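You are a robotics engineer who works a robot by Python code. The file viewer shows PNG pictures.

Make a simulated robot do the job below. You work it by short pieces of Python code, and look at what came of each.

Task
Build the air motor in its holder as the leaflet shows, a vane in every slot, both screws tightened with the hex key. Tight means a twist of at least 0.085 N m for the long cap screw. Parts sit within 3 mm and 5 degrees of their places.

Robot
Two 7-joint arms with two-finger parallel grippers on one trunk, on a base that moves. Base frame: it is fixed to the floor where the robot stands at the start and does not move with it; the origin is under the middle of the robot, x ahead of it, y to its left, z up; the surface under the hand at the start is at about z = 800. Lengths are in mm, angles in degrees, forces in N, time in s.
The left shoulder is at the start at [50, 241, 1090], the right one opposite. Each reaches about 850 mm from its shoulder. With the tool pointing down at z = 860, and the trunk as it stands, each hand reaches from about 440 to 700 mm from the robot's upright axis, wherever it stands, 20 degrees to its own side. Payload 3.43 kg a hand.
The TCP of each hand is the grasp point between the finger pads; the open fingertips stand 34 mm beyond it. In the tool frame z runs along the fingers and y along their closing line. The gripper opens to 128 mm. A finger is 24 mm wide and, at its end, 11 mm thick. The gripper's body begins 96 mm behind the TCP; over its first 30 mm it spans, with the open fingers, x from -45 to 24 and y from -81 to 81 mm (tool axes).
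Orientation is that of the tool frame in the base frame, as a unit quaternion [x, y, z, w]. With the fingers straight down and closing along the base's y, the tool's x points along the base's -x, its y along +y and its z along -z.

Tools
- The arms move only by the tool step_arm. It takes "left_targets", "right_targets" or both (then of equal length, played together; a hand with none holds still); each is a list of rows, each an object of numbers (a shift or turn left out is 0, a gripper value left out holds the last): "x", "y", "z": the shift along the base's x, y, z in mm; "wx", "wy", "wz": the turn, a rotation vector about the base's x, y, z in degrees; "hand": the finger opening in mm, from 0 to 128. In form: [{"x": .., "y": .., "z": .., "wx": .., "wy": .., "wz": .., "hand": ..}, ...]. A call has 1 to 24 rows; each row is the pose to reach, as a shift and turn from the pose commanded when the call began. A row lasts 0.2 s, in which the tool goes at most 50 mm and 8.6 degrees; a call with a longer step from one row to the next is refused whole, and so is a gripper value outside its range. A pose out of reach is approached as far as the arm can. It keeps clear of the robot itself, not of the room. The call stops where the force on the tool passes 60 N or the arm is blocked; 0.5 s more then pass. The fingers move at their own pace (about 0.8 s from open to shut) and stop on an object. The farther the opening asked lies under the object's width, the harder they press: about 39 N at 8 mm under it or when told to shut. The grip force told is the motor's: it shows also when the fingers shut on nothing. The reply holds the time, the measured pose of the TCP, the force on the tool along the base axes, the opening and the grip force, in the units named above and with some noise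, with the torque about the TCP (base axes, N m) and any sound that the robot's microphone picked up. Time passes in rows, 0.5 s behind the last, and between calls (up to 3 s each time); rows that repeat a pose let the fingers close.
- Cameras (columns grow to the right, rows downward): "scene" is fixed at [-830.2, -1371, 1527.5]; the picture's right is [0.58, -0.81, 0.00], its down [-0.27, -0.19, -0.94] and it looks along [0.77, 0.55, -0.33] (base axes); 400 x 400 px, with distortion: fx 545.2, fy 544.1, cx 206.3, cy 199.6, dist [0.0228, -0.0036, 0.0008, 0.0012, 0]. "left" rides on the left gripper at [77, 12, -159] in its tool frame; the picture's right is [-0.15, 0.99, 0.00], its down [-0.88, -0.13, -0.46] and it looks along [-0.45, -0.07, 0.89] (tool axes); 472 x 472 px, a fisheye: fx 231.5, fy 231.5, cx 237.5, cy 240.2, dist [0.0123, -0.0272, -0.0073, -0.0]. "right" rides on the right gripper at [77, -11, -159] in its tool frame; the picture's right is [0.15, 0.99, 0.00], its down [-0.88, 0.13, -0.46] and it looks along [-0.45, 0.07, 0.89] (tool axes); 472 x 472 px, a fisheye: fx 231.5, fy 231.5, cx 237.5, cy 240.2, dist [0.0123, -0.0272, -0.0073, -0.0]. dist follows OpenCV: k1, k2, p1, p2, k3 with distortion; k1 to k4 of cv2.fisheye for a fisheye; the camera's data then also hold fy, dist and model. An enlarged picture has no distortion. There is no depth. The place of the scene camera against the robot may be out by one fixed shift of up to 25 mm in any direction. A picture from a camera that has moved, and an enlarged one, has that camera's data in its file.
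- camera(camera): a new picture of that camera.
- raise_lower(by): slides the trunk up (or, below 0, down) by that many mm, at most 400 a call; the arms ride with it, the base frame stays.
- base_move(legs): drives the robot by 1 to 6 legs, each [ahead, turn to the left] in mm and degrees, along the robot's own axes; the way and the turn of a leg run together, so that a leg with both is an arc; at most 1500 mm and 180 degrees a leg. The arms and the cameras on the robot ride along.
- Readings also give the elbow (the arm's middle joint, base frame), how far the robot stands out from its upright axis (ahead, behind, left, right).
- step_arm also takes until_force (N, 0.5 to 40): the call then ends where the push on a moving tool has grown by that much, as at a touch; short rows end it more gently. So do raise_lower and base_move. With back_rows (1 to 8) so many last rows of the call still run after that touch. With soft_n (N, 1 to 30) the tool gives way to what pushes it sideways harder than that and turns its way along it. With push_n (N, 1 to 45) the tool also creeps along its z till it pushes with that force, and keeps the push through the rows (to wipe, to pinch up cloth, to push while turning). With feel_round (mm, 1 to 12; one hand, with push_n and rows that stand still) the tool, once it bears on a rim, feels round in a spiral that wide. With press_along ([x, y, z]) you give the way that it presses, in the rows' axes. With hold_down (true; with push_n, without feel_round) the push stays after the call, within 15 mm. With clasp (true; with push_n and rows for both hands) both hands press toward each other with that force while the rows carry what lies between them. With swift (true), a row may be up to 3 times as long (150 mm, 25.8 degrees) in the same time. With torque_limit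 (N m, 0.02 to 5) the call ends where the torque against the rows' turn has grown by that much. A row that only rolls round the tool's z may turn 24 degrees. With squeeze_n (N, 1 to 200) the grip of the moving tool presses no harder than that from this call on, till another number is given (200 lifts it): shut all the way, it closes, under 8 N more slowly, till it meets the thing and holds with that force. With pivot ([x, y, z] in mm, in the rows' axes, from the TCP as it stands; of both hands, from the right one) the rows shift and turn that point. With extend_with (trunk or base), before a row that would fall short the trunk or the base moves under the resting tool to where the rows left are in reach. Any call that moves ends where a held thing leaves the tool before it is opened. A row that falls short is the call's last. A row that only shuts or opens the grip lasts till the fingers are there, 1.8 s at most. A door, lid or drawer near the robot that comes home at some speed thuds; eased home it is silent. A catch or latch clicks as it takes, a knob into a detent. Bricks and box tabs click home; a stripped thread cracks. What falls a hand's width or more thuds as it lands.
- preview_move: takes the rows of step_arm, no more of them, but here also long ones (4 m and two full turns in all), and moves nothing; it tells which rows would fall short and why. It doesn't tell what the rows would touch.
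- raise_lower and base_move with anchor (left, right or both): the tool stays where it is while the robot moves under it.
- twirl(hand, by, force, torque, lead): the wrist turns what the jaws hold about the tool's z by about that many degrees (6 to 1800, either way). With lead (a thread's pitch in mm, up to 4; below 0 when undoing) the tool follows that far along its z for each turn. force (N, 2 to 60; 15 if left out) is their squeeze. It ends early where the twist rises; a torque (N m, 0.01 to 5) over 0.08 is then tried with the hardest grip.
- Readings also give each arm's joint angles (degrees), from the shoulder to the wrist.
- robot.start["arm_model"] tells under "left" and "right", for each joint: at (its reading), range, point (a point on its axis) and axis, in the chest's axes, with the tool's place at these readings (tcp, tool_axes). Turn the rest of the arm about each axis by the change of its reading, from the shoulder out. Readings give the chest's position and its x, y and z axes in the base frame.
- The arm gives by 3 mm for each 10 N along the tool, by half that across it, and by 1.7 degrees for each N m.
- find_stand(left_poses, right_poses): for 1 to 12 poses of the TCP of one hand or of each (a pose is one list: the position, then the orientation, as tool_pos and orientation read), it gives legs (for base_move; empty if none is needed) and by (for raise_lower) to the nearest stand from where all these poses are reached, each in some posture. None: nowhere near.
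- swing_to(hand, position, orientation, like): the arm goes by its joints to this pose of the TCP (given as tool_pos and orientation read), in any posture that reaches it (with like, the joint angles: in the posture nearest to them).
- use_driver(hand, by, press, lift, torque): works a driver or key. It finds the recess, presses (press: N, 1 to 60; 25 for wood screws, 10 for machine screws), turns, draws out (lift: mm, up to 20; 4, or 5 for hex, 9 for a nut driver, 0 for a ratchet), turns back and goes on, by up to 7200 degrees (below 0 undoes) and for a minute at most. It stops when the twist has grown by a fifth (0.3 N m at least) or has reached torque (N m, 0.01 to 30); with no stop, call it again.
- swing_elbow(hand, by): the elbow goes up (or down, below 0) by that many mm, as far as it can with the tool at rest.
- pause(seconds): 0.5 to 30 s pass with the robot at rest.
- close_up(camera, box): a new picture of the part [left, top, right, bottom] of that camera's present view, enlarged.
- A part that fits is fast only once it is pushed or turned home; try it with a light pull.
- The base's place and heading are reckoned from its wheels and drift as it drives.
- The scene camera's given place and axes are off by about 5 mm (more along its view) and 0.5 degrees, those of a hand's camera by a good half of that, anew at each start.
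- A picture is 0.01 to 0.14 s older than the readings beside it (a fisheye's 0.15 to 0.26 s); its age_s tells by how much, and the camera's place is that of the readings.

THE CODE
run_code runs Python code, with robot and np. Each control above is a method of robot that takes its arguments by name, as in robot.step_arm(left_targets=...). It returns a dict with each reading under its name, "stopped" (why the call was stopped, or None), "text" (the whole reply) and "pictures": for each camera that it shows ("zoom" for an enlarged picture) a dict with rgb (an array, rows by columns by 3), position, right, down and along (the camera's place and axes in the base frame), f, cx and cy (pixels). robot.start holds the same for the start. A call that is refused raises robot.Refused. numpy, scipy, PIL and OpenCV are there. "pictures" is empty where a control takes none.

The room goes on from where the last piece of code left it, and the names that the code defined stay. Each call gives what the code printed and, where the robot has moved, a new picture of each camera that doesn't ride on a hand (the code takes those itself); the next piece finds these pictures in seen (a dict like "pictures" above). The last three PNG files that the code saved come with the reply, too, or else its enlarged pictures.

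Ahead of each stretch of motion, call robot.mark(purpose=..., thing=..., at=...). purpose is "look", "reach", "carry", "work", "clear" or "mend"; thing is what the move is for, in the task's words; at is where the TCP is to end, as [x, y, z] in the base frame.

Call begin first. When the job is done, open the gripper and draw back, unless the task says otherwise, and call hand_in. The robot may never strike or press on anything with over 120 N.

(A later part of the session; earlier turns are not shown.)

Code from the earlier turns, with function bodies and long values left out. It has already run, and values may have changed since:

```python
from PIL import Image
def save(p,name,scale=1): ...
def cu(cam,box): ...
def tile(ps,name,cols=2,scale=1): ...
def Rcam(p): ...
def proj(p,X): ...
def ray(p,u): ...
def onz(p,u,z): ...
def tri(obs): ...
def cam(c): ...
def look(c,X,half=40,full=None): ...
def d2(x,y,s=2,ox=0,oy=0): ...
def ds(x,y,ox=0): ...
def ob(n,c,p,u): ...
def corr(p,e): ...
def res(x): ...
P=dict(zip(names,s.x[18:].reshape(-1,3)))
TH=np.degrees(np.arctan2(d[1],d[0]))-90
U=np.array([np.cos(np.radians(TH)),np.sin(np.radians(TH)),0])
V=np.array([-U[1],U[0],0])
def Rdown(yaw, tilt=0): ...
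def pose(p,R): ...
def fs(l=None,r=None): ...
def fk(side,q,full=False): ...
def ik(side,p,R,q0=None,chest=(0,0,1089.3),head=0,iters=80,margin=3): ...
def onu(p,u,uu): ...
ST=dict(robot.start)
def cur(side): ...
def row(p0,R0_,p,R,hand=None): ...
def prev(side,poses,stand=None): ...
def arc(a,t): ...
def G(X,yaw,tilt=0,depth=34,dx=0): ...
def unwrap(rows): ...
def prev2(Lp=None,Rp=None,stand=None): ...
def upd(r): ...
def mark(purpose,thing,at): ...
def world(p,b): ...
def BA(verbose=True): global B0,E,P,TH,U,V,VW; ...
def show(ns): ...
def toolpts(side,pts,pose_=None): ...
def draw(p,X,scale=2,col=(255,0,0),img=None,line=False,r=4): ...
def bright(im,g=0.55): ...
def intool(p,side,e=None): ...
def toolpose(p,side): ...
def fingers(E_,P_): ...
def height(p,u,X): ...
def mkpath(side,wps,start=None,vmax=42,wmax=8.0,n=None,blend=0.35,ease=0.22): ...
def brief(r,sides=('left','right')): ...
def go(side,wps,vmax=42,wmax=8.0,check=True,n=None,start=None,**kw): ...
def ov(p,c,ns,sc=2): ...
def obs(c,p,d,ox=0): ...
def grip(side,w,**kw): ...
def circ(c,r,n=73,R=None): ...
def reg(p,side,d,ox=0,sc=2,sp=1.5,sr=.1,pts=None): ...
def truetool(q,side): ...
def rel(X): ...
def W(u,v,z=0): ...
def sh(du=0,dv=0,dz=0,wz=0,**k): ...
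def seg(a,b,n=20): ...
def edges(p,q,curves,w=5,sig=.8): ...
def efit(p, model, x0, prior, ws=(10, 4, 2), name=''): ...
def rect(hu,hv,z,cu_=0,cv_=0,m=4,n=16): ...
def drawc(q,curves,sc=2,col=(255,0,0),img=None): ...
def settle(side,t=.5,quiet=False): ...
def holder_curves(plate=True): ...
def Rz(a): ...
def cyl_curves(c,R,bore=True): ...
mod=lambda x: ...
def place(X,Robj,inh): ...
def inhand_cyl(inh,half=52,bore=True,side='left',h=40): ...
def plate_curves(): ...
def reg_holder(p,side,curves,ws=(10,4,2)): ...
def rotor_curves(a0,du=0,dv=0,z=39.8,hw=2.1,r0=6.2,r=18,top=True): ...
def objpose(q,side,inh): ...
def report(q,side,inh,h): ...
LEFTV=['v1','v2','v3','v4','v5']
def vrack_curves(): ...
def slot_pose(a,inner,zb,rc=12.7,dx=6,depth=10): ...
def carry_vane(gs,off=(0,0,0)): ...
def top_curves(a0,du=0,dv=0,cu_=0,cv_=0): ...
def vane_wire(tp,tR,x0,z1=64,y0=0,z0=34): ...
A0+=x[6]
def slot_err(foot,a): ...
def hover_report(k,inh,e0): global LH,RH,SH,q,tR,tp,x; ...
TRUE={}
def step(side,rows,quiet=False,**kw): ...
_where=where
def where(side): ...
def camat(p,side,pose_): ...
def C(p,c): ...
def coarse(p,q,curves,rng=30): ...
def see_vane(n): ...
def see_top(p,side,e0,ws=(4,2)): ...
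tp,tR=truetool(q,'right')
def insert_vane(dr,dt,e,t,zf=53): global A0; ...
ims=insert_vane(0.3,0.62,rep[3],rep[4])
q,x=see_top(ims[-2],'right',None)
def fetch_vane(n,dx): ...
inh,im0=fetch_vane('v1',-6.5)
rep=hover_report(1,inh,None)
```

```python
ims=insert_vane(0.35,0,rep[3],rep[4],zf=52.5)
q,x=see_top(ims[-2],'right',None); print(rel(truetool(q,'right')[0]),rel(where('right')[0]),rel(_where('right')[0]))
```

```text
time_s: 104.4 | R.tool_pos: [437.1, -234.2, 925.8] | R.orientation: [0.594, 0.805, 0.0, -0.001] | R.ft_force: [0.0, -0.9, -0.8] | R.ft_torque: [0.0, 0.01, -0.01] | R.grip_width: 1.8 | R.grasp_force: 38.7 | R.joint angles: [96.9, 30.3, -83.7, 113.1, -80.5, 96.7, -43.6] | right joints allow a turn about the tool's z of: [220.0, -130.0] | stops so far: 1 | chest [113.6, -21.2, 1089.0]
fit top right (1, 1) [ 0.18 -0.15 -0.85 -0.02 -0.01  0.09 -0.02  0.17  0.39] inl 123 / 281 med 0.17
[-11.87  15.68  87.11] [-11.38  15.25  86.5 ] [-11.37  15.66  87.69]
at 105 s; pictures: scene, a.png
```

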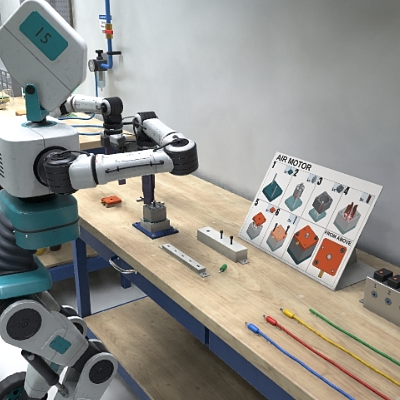

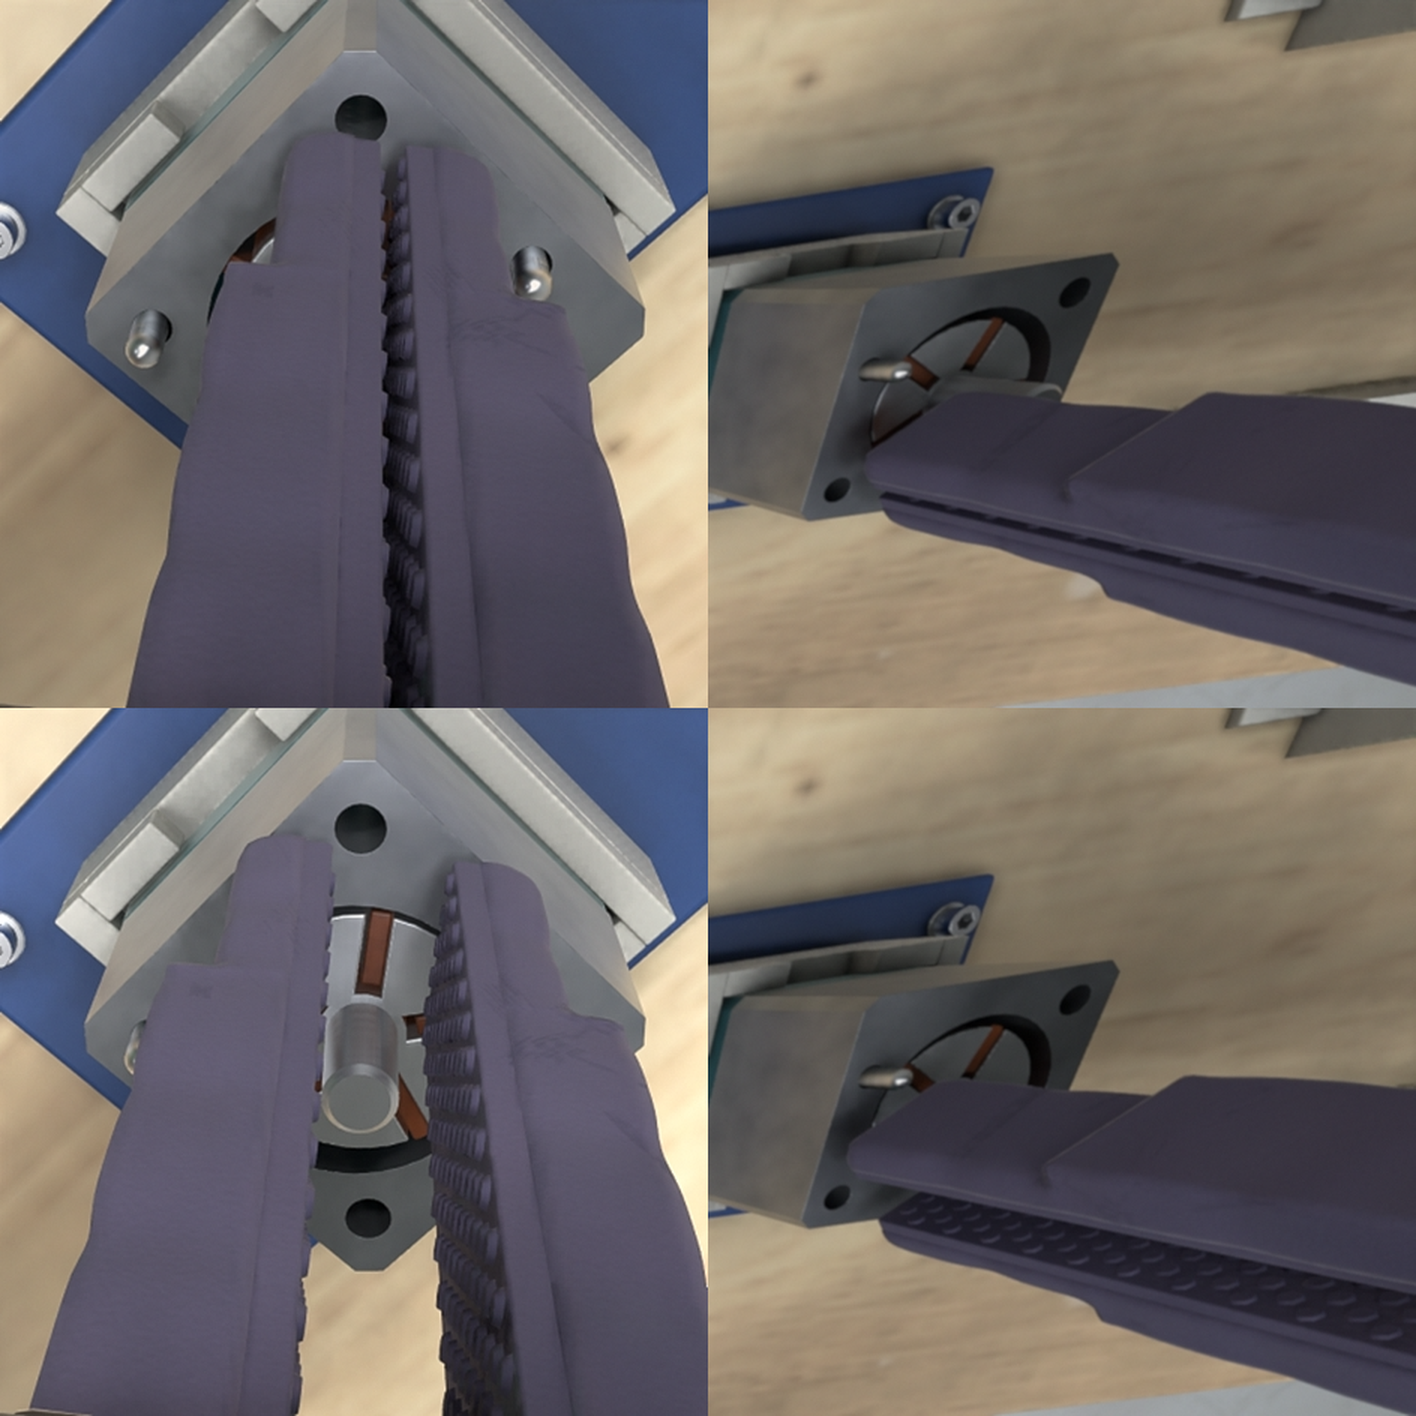

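```python
TRUE['right']=(truetool(q,'right')[0]-0.4*V,_where('right')[1])
p0,Ra=where('right'); g=G(P['s1']+[0,0,25],TH-90)
mark('reach','screw',g[0])
go('right',[(p0+[0,0,32],Ra),(g[0]+[0,0,25],g[1],24),g],vmax=38)
LK=cam('left'); LKh=look('left',W(0,0,40),30,LK); LKc=look('left',P['cc'],42,LK)
q=C(LKc,'left'); q,b=coarse(LKc,q,cyl_curves(P['cc'],Rz(TH),False),16)
xx=efit(LKc,lambda x:(corr(q,x[:6]),cyl_curves(P['cc'],Rz(TH+x[6]),False)),np.zeros(7),np.array([1,1,1,.05,.05,.05,2]),ws=(5,3,2),name=str(b)); q=corr(q,xx[:6])
print(rel(truetool(q,'left')[0]),rel(_where('left')[0]))
tile([np.array(Image.fromarray(LKh['rgb']).resize((944,944),Image.LANCZOS)),drawc(q,cyl_curves(P['cc'],Rz(TH+xx[6]),False)+cyl_curves(P['cc']-[0,0,10],Rz(TH+xx[6]),False)[-4:])],'a.png')
LKk=look('left',(P['keytip']+P['keyshort'])/2,50,LK); qK=camat(LKk,'left',truetool(q,'left')); SK=look('scene',(P['keytip']+P['keyshort'])/2,22)
tile([draw(qK,[P['keytip'],P['keyshort']]),draw(C(SK,'scene'),[P['keytip'],P['keyshort']],2.36)],'b.png')
```

```text
time_s: 107.8 | R.tool_pos: [445.5, -518.6, 917.0] | R.orientation: [0.816, 0.578, 0.001, -0.001] | R.ft_force: [0.1, -0.6, 0.3] | R.ft_torque: [0.0, 0.0, 0.0] | R.grip_width: 23.5 | R.grasp_force: 0.1 | R.joint angles: [94.3, 59.1, -84.4, 92.0, -87.3, 99.3, -57.7] | right joints allow a turn about the tool's z of: [230.0, -110.0] | stops so far: 1 | chest [113.5, -21.3, 1088.7]
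fit (-7, 7) [-0.29 -0.23  1.18  0.    0.    0.   -0.07] inl 126 / 149 med 0.21
[-15.8  244.9   99.59] [-16.65 246.23 101.34]
at 108 s; pictures: scene, a.png, b.png
```

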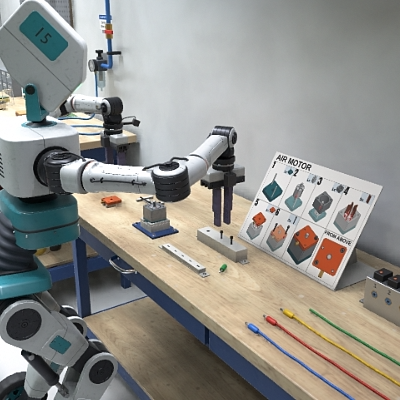

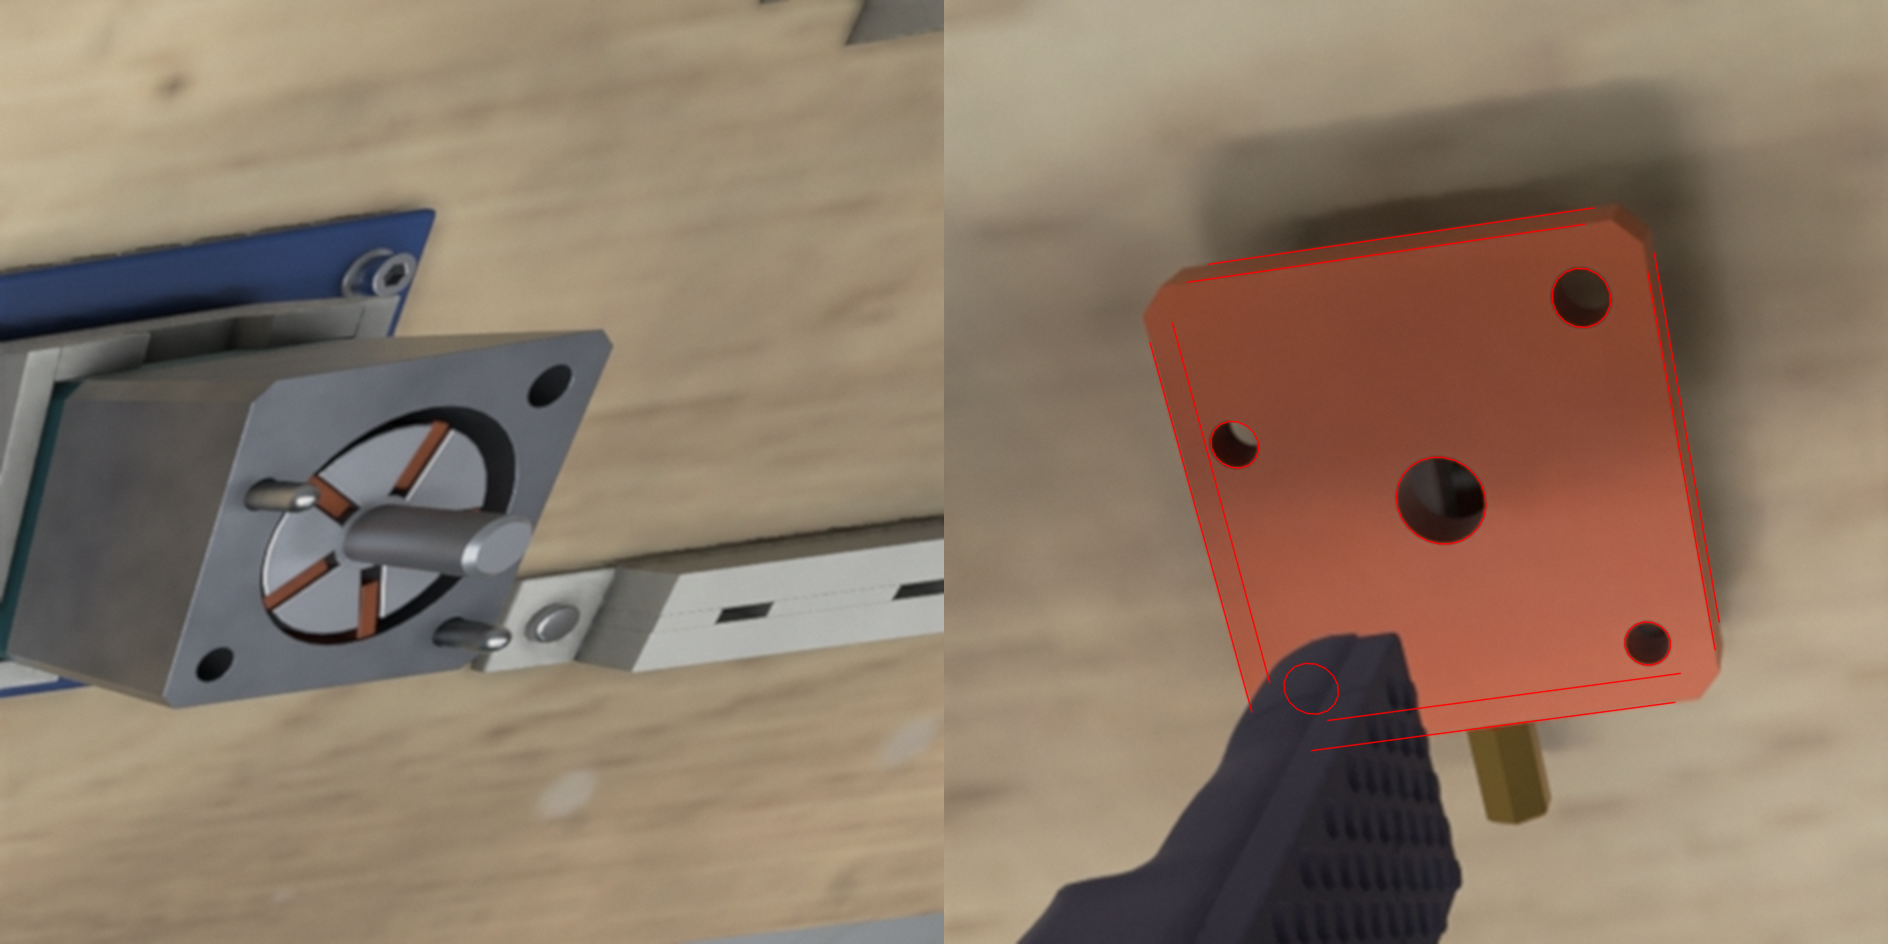

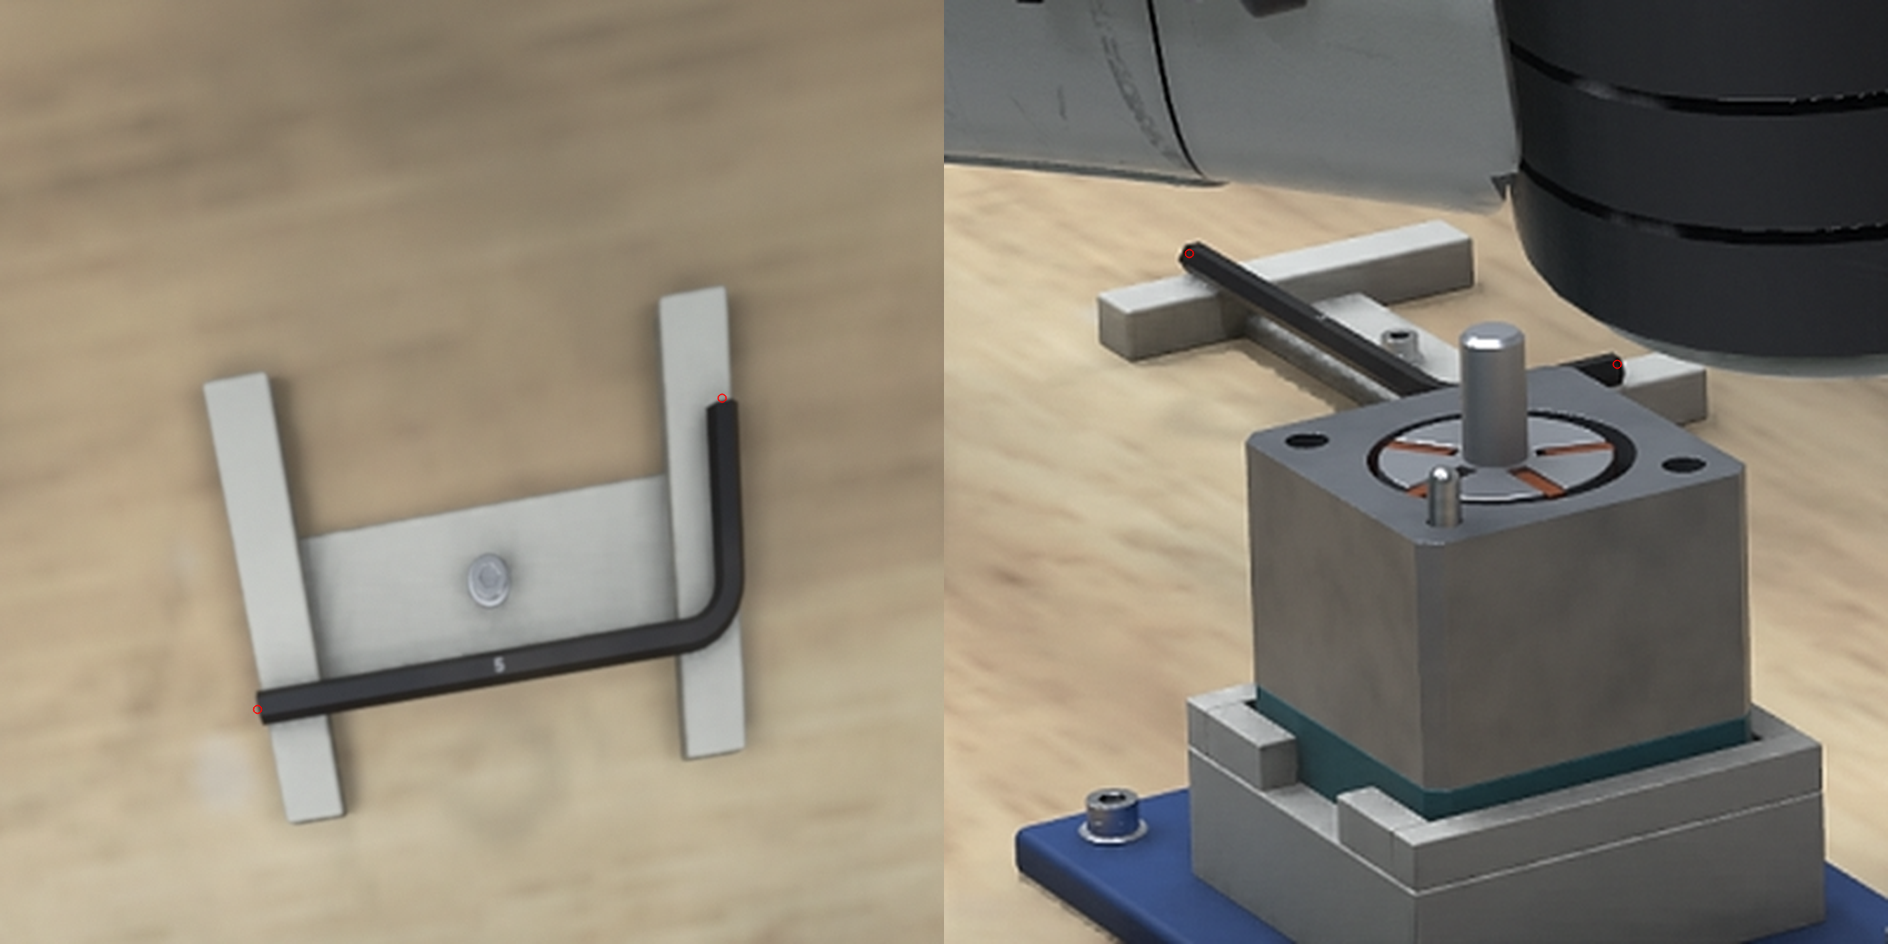

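```python
TRUE['left']=truetool(q,'left')
g=G(P['cc']-[0,0,8.8],TH+180)
mark('reach','cover',g[0])
go('left',[(g[0]+[0,0,35],g[1]),g+(72,)],vmax=28,quiet=True); settle('left')
p=look('left',P['cc'],52); q=C(p,'left'); q,b=coarse(p,q,cyl_curves(P['cc'],Rz(TH),False),16)
xx=efit(p,lambda x:(corr(q,x[:6]),cyl_curves(P['cc'],Rz(TH+x[6]),False)),np.zeros(7),np.array([1,1,1,.05,.05,.05,2]),ws=(5,3,2),name=str(b)); q=corr(q,xx[:6])
tp,tR=truetool(q,'left'); print('err',rel(tp)-rel(g[0]))
if np.linalg.norm(tp-g[0])<2.0:
    TRUE['left']=(tp,tR); grip('left',0)
    INC,im,_=inhand_cyl((tR.inv().apply(P['cc']-tp)*[1,0,1],tR.inv()*Rz(TH)),bore=False); print(INC[0]); save(im,'a.png')
save(look('scene',P['cc'],25),'b.png',2.3)
```

```text
time_s: 109.9 | L.tool_pos: [524.4, 32.4, 846.3] | L.orientation: [0.986, -0.168, -0.002, -0.001] | L.ft_force: [0.1, 0.2, 0.5] | L.mean force: [-0.2, 0.2, 0.04] | L.ft_torque: [-0.01, 0.01, 0.01] | L.grip_width: 71.9 | L.grasp_force: 0.0 | L.joint angles: [93.3, 52.0, -95.1, 124.1, -89.5, 87.0, 73.0] | stops so far: 1 | chest [113.5, -21.2, 1088.7]
fit (2, -2) [-0.03 -0.13  0.09 -0.02 -0.    0.    0.17] inl 144 / 149 med 0.24
err [-0.25  0.46  0.06]
time_s: 111.2 | L.tool_pos: [524.1, 32.3, 846.4] | L.orientation: [0.986, -0.168, -0.002, -0.002] | L.ft_force: [0.3, -0.2, 0.1] | L.mean force: [-0.04, -0.18, -0.02] | L.ft_torque: [-0.01, 0.03, -0.01] | L.grip_width: 57.2 | L.grasp_force: 38.8 | L.joint angles: [93.3, 51.9, -95.1, 124.1, -89.5, 87.0, 73.1] | left joints allow a turn about the tool's z of: [240.0, -100.0] | stops so far: 1 | chest [113.5, -21.2, 1088.7]
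fit inhand [-0.01 -0.09  0.04 -0.15 -0.26  0.19] inl 141 / 149 med 0.22
[ 0.25 -0.09 25.3 ]
at 111 s; pictures: scene, a.png, b.png
```

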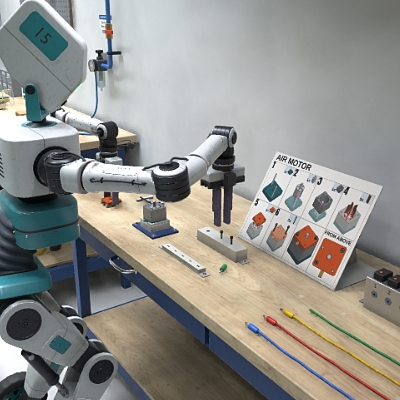

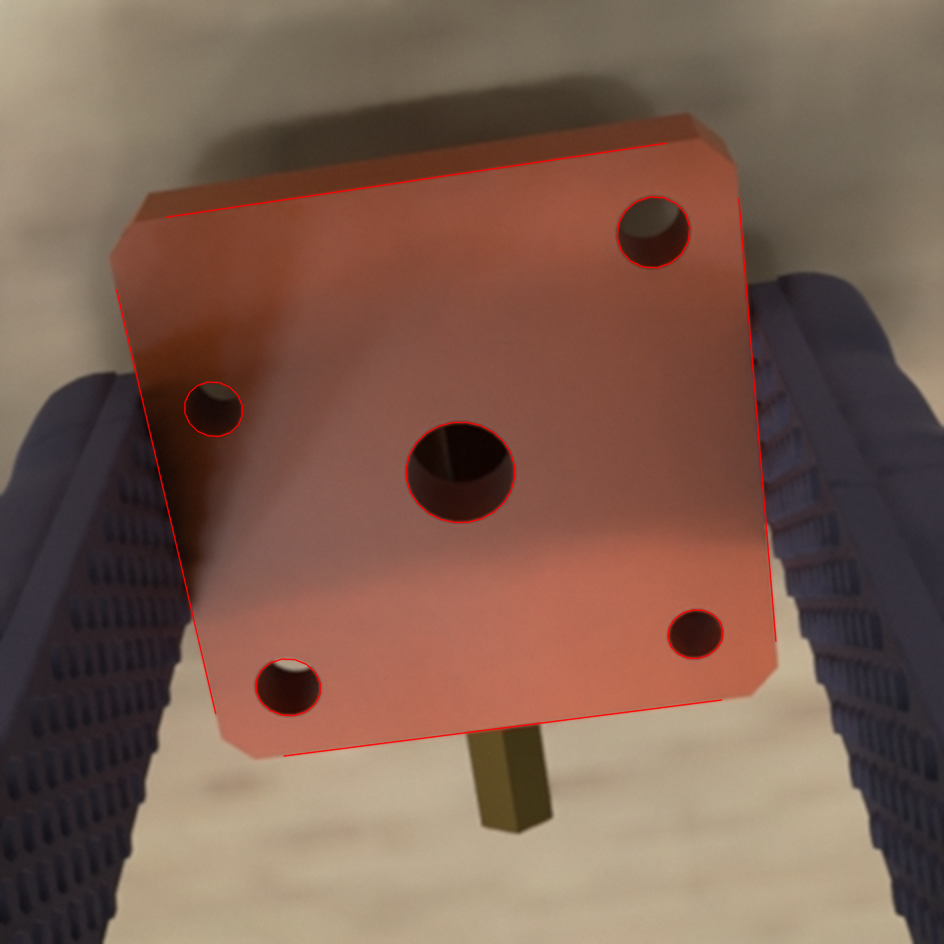

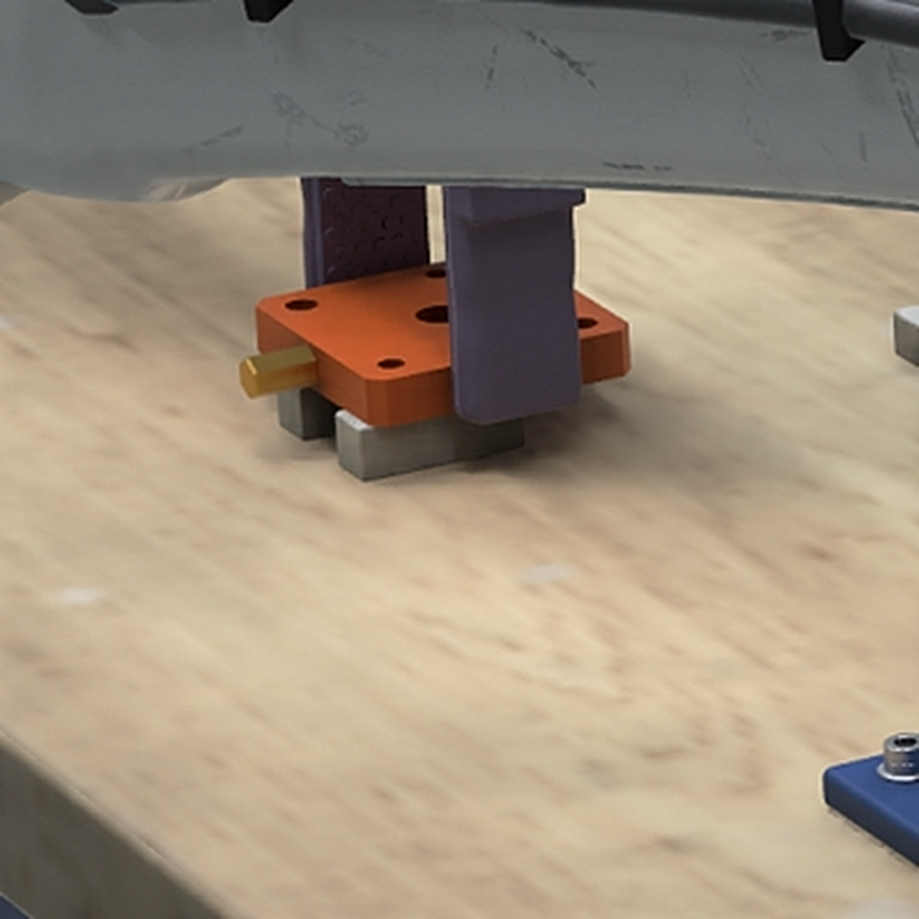

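```python
p0,Ra=where('left')
gA=place(W(0,45,10+78),Rz(TH),INC); gB=place(W(0,0,10+74),Rz(TH),INC); gC=place(W(0,-.4,10+66),Rz(TH),INC)
Rg=Rdown(TH+180)
rows=mkpath('left',[(p0+[0,0,30],Rg),(gA[0],Rg),(gB[0],Rg),(gC[0],Rg)],start=(p0+[0,0,3],Ra),vmax=20,n=22)
rows=[dict(z=.8),dict(z=2.5)]+[dict(r,z=r['z']+3) for r in rows]
print(robot.preview_move(left_targets=rows)['text'])
mark('carry','cover',gC[0]-[0,0,26])
step('left',rows,quiet=True); settle('left')
INC2,im,pc=inhand_cyl(INC,bore=False,half=62); print(INC2[0])
def side_curves():
    cv_=[seg(W(29,-24,z),W(29,24,z),20) for z in (40,0)]+[seg(W(26.3,s*28.7,40),W(28.7,s*26.3,40),5) for s in (-1,1)]
    return cv_
q=C(pc,'left')
im=drawc(q,side_curves()+holder_curves(False)+plate_curves()+[circ(W(0,0,59.7),4)],img=im,col=(0,255,0))
save(im,'a.png'); SL=look('scene',W(0,0,48),22); c,R,_=objpose(q,'left',INC2)
save(drawc(C(SL,'scene'),cyl_curves(c,R,False)+top_curves(A0)[-4:],2.5),'b.png')
```

```text
every row is in reach
time_s: 116.8 | L.tool_pos: [441.6, -253.0, 942.0] | L.orientation: [0.986, -0.166, 0.001, 0.0] | L.ft_force: [-0.2, -0.6, -1.4] | L.mean force: [-0.29, 0.15, -0.78] | L.ft_torque: [-0.03, 0.0, 0.0] | L.grip_width: 57.2 | L.grasp_force: 38.3 | L.joint angles: [103.4, -5.1, -88.4, 80.7, -77.0, 92.5, 87.2] | stops so far: 1 | chest [113.6, -21.3, 1089.0]
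fit inhand [ 0.01  0.01  0.07 -0.03  0.16 -0.05] inl 138 / 149 med 0.2
[ 0.26 -0.09 25.37]
at 117 s; pictures: scene, a.png, b.png
```

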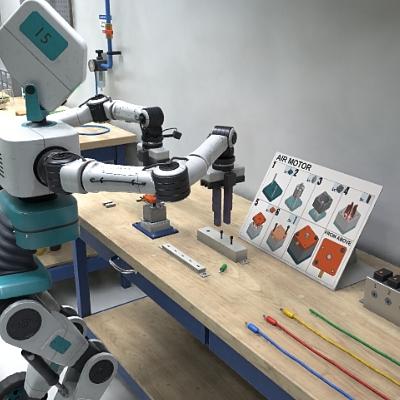

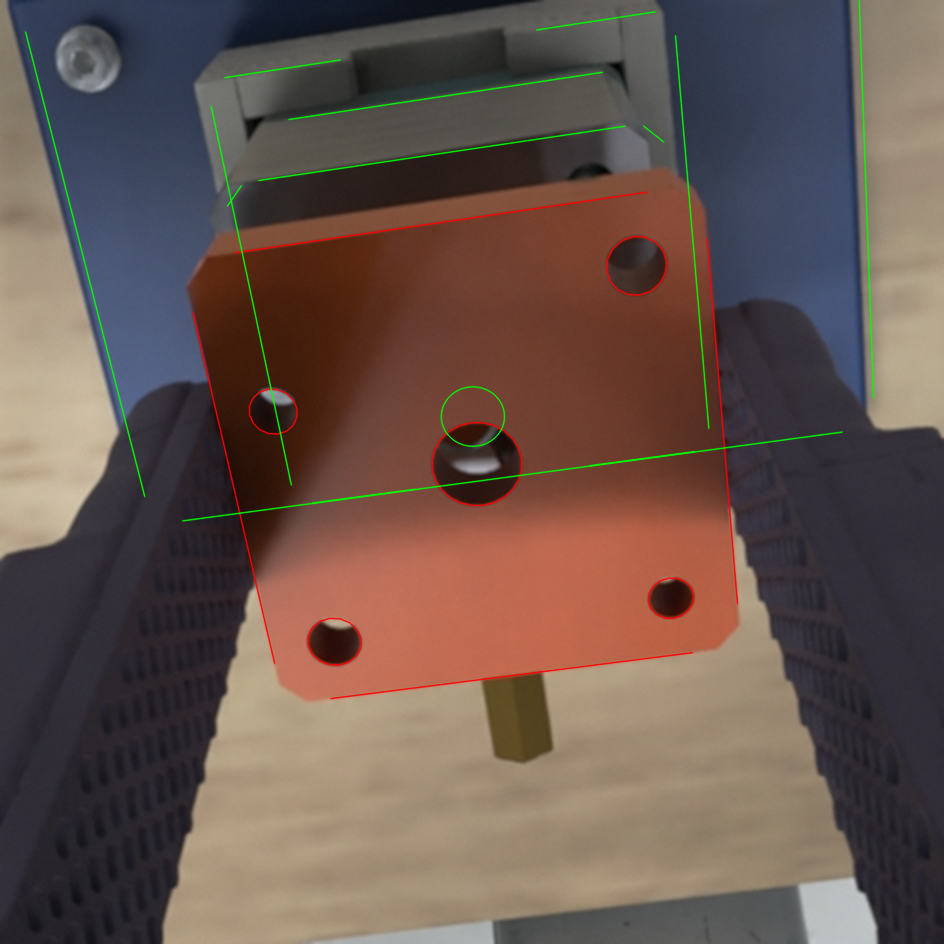

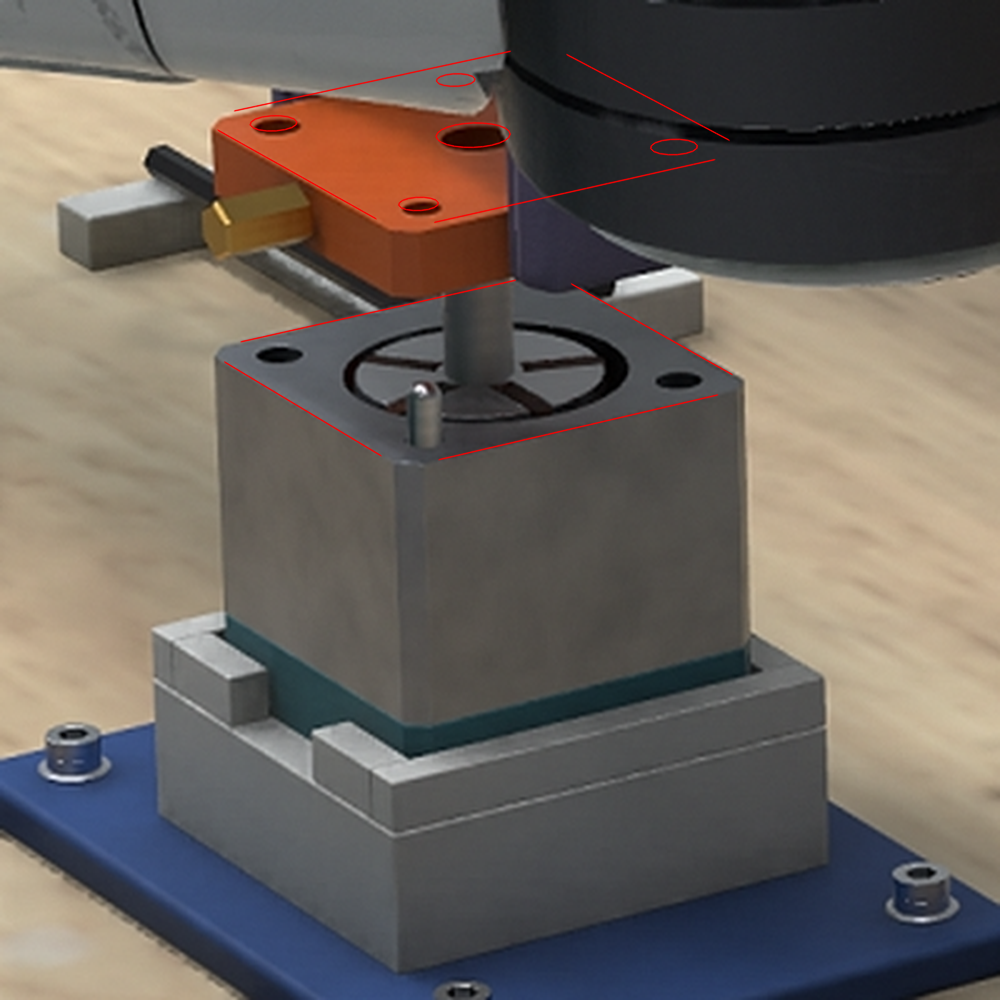

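```python
INC=INC2
pm=look('left',W(25,0,20),62); q=C(pm,'left')
HC3=holder_curves(False)+plate_curves()
q,b=coarse(pm,q,HC3,16)
def mod(x):
    c=W(x[6],x[7],40); R=Rz(TH+x[8]); T=lambda X:R.apply(np.array(X,float))+c
    cv_=[T(seg([29,-24,z],[29,24,z],24)) for z in (0,-40)]+[T(seg([26.4,s*28.6,0],[28.6,s*26.4,0],6)) for s in (-1,1)]+[T(circ([21,-21,0],3.35,25))]+[T(seg([26,s*29,-38],[26,s*29,-2],12)) for s in (-1,1)]
    return corr(q,x[:6]),HC3+cv_
xx=efit(pm,mod,np.array([0,0,0,0,0,0,0,-.4,0]),np.array([1,1,1,.08,.08,.15,.3,.3,.5]),ws=(5,3,2),name=str(b)); q2,cv_=mod(xx)
c,R,tp=report(q2,'left',INC,10)
save(drawc(q2,cv_),'a.png'); save(drawc(C(SL,'scene'),cyl_curves(c,R,False)+cyl_curves(W(xx[6],xx[7],40),Rz(TH+xx[8])),2.5),'b.png')
```

```text
fit (-5, 0) [ 0.19 -0.21  0.59 -0.05 -0.07  0.12 -0.07  0.18  0.57] inl 137 / 253 med 0.16
top [-0.37 -2.17 75.36] bottom [-0.35 -2.2  65.36] rot uvz [-0.16 -0.07 -0.  ] 
 A-pin [-0.16 -2.35 17.64] B-pin [-0.21 -2.25 17.56]
at 117 s; pictures: a.png, b.png
```

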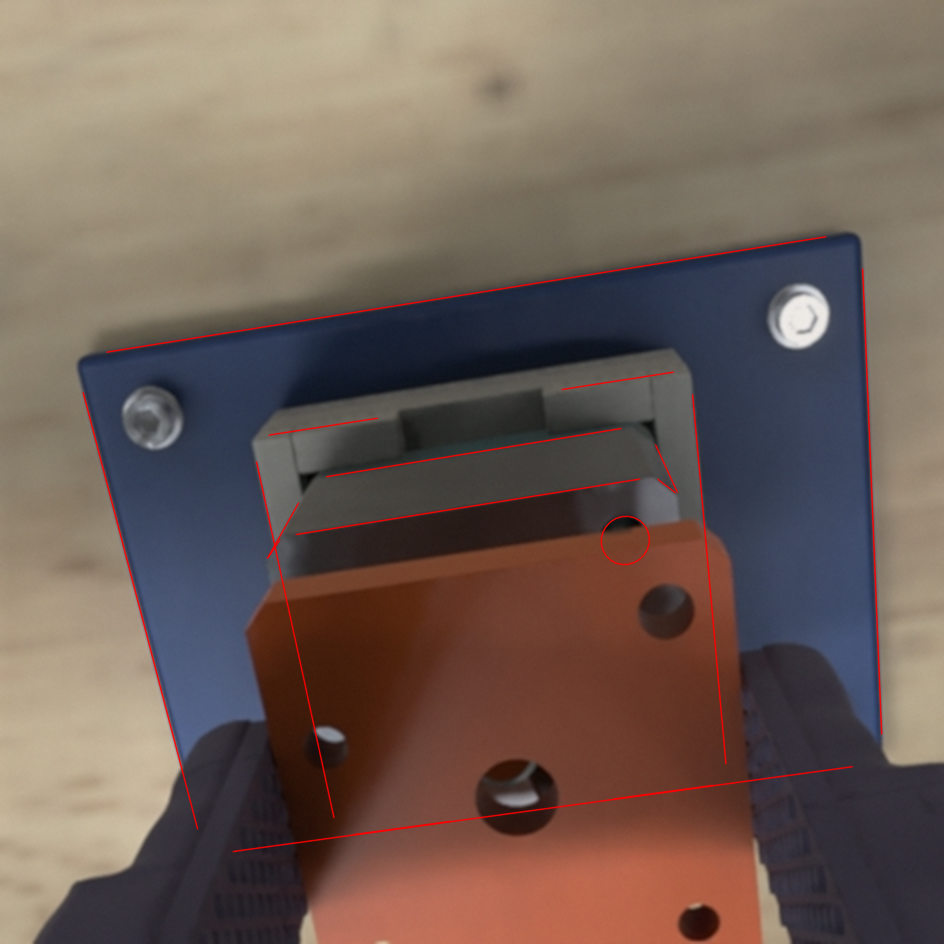

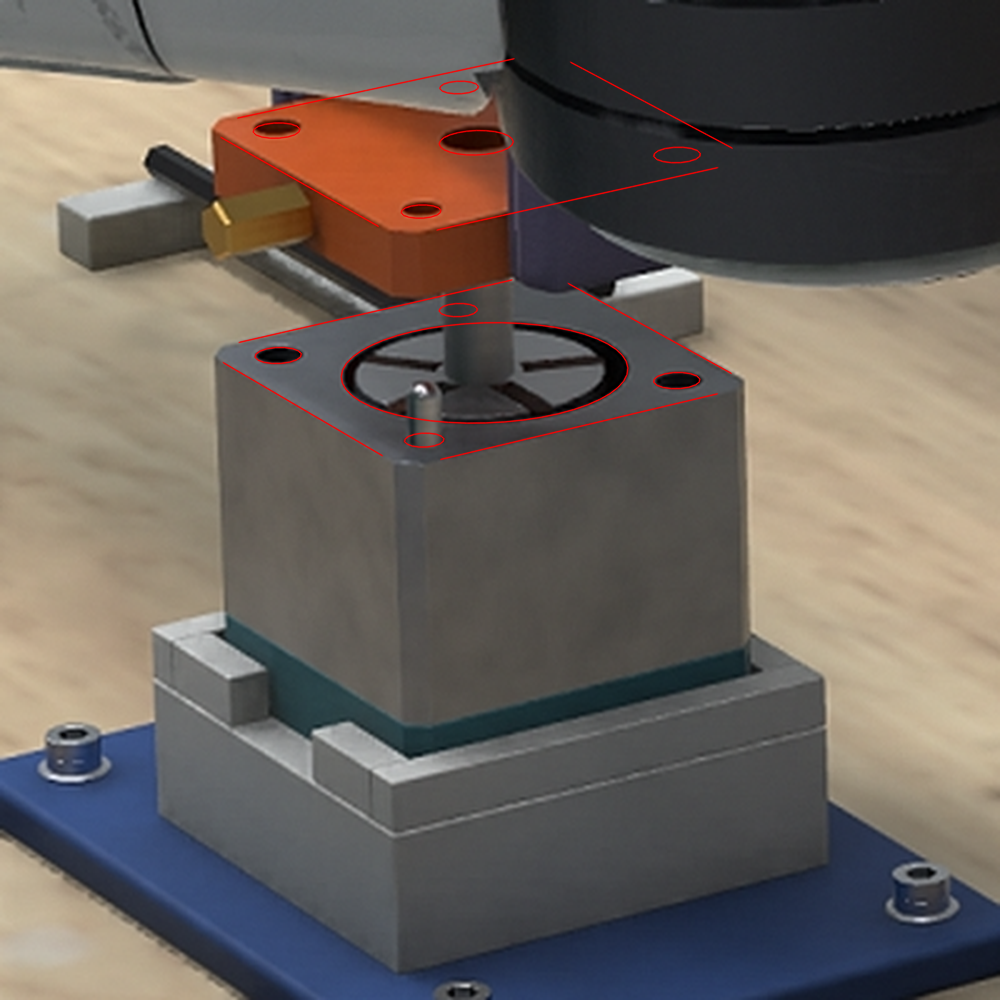

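```python
TRUE['left']=truetool(q2,'left'); MC=(xx[6],xx[7],xx[8])
mark('carry','cover',tp+2.15*V-[0,0,25.5])
r=step('left',[sh(.15,1.6,-1,.4)]+[sh(.2,2.1,z,.5) for z in (-2.5,-4.5,-6.5,-9,-13,-16,-19,-22,-24.5,-26,-27)],until_force=6)
INC2,im,pc=inhand_cyl(INC,bore=False,half=62); print(INC2[0])
save(im,'a.png'); SL=look('scene',W(0,0,48),22)
save(drawc(C(SL,'scene'),cyl_curves(W(0,0,50),Rz(TH+.5),False),2.5),'b.png')
```

```text
time_s: 119.5 | L.tool_pos: [443.2, -250.9, 917.4] | L.orientation: [0.987, -0.162, 0.0, -0.001] | L.ft_force: [0.3, -1.7, 2.1] | L.ft_torque: [0.05, 0.0, -0.02] | L.grip_width: 57.2 | L.grasp_force: 38.2 | L.joint angles: [101.1, -4.4, -90.5, 82.5, -79.0, 90.1, 88.4] | left joints allow a turn about the tool's z of: [260.0, -90.0] | stops so far: 1 | chest [113.5, -21.3, 1089.0]
fit inhand [ 0.01 -0.   -0.06  0.06 -0.06  0.01] inl 123 / 149 med 0.25
[ 0.26 -0.09 25.32]
at 120 s; pictures: scene, a.png, b.png
```

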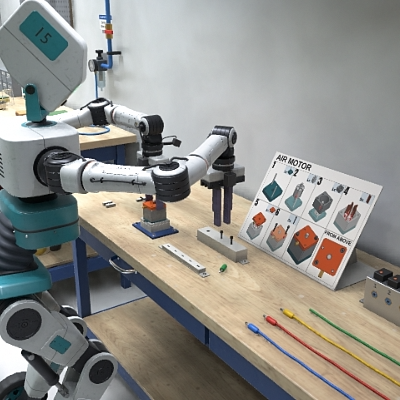

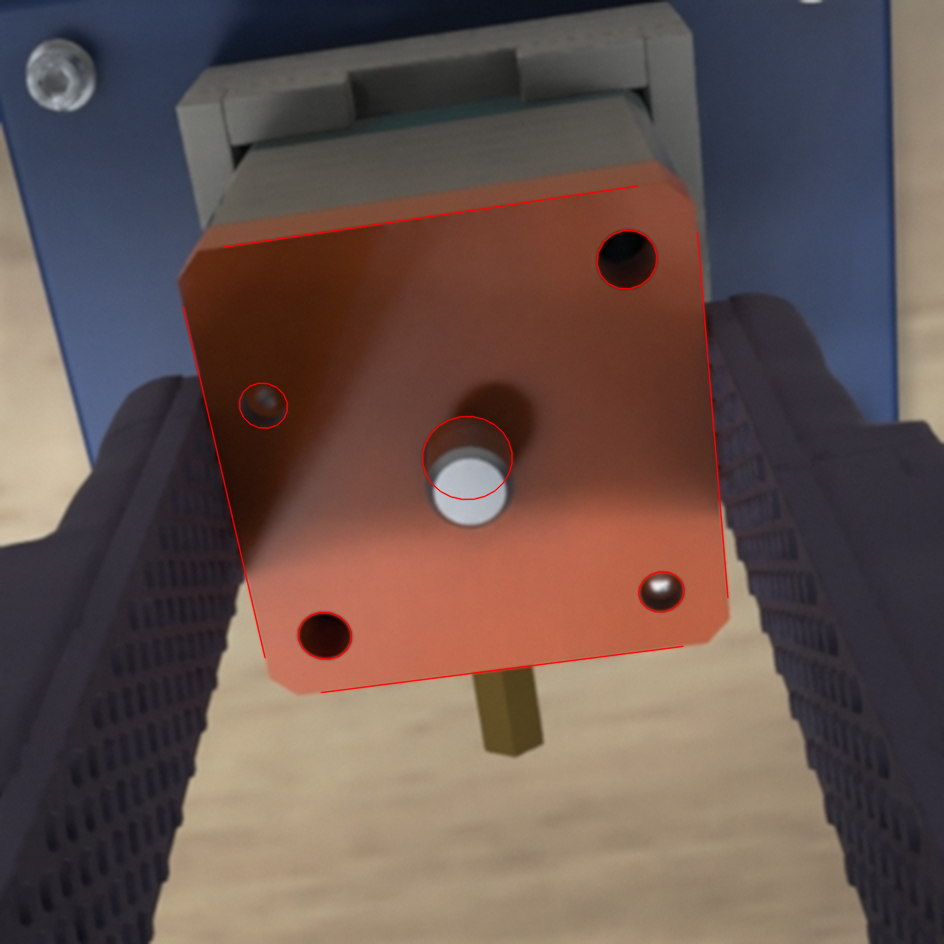

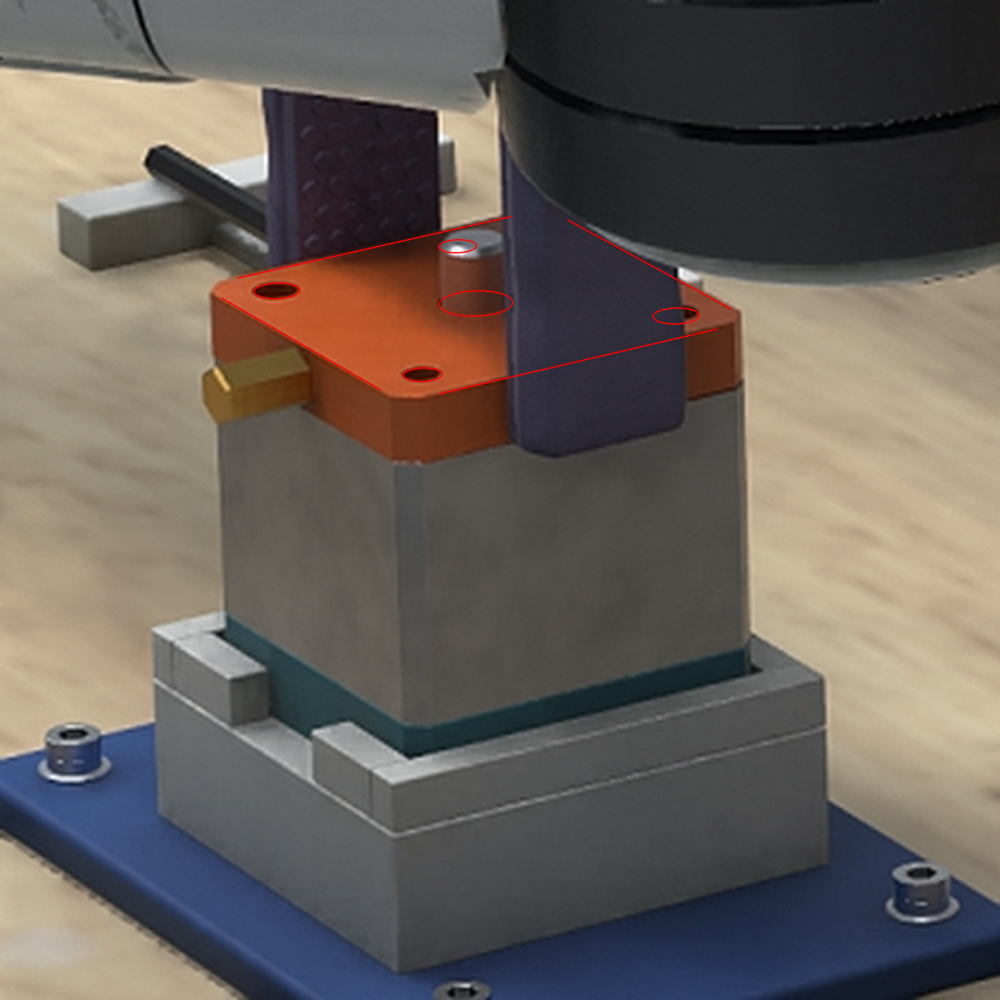

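```python
zk=P['keytip'][2]
print('key',rel([onz(qK,d2(*u),zk) for u in [(259,707),(499,670),(680,639),(722,403),(730,580)]]))
print('rails',rel([onz(qK,d2(*u),zk-2.5) for u in [(204,383),(265,372),(289,823),(343,815),(660,296),(724,286),(683,758),(744,748)]]))
del TRUE['left']; p0,Ra=where('left')
mark('clear','cover',p0+[0,0,35])
grip('left',72,quiet=True)
KG=W(95.3,252,zk-P['c'][2]); g=G(KG+[0,0,28],TH+90)
mark('reach','hex key',g[0])
go('left',[(p0+[0,0,38],Ra),(p0+[0,0,40]+60*V+20*U,Rdown(TH+160)),(g[0]+[0,0,20],g[1],16),g],vmax=36)
settle('left',quiet=True)
RS=look('right',P['s1']-[0,0,10],45); LM=look('left',KG-20*V,55)
tile([ov(RS,'right',['s1','s2']),draw(C(LM,'left'),[P['keytip'],P['keyshort']])],'a.png')
```

```text
key [[ 95.07 277.62 -28.42]
 [ 94.41 230.5  -28.42]
 [ 94.4  195.63 -28.42]
 [127.93 185.64 -28.42]
 [102.18 185.67 -28.42]]
rails [[144.35 276.54 -30.92]
 [144.27 265.43 -30.92]
 [ 75.08 276.5  -30.92]
 [ 74.92 265.32 -30.92]
 [144.42 195.04 -30.92]
 [144.14 183.93 -30.92]
 [ 75.06 196.15 -30.92]
 [ 75.05 184.   -30.92]]
time_s: 124.3 | L.tool_pos: [615.9, -45.8, 872.2] | L.orientation: [-0.58, 0.815, 0.001, -0.001] | L.ft_force: [-0.5, 0.0, -0.3] | L.ft_torque: [0.01, -0.02, 0.01] | L.grip_width: 15.6 | L.grasp_force: 0.1 | L.joint angles: [91.4, 34.8, -88.3, 95.2, -88.5, 92.6, -28.5] | left joints allow a turn about the tool's z of: [140.0, -200.0] | stops so far: 1 | chest [113.5, -21.3, 1089.0]
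at 125 s; pictures: scene, a.png
```

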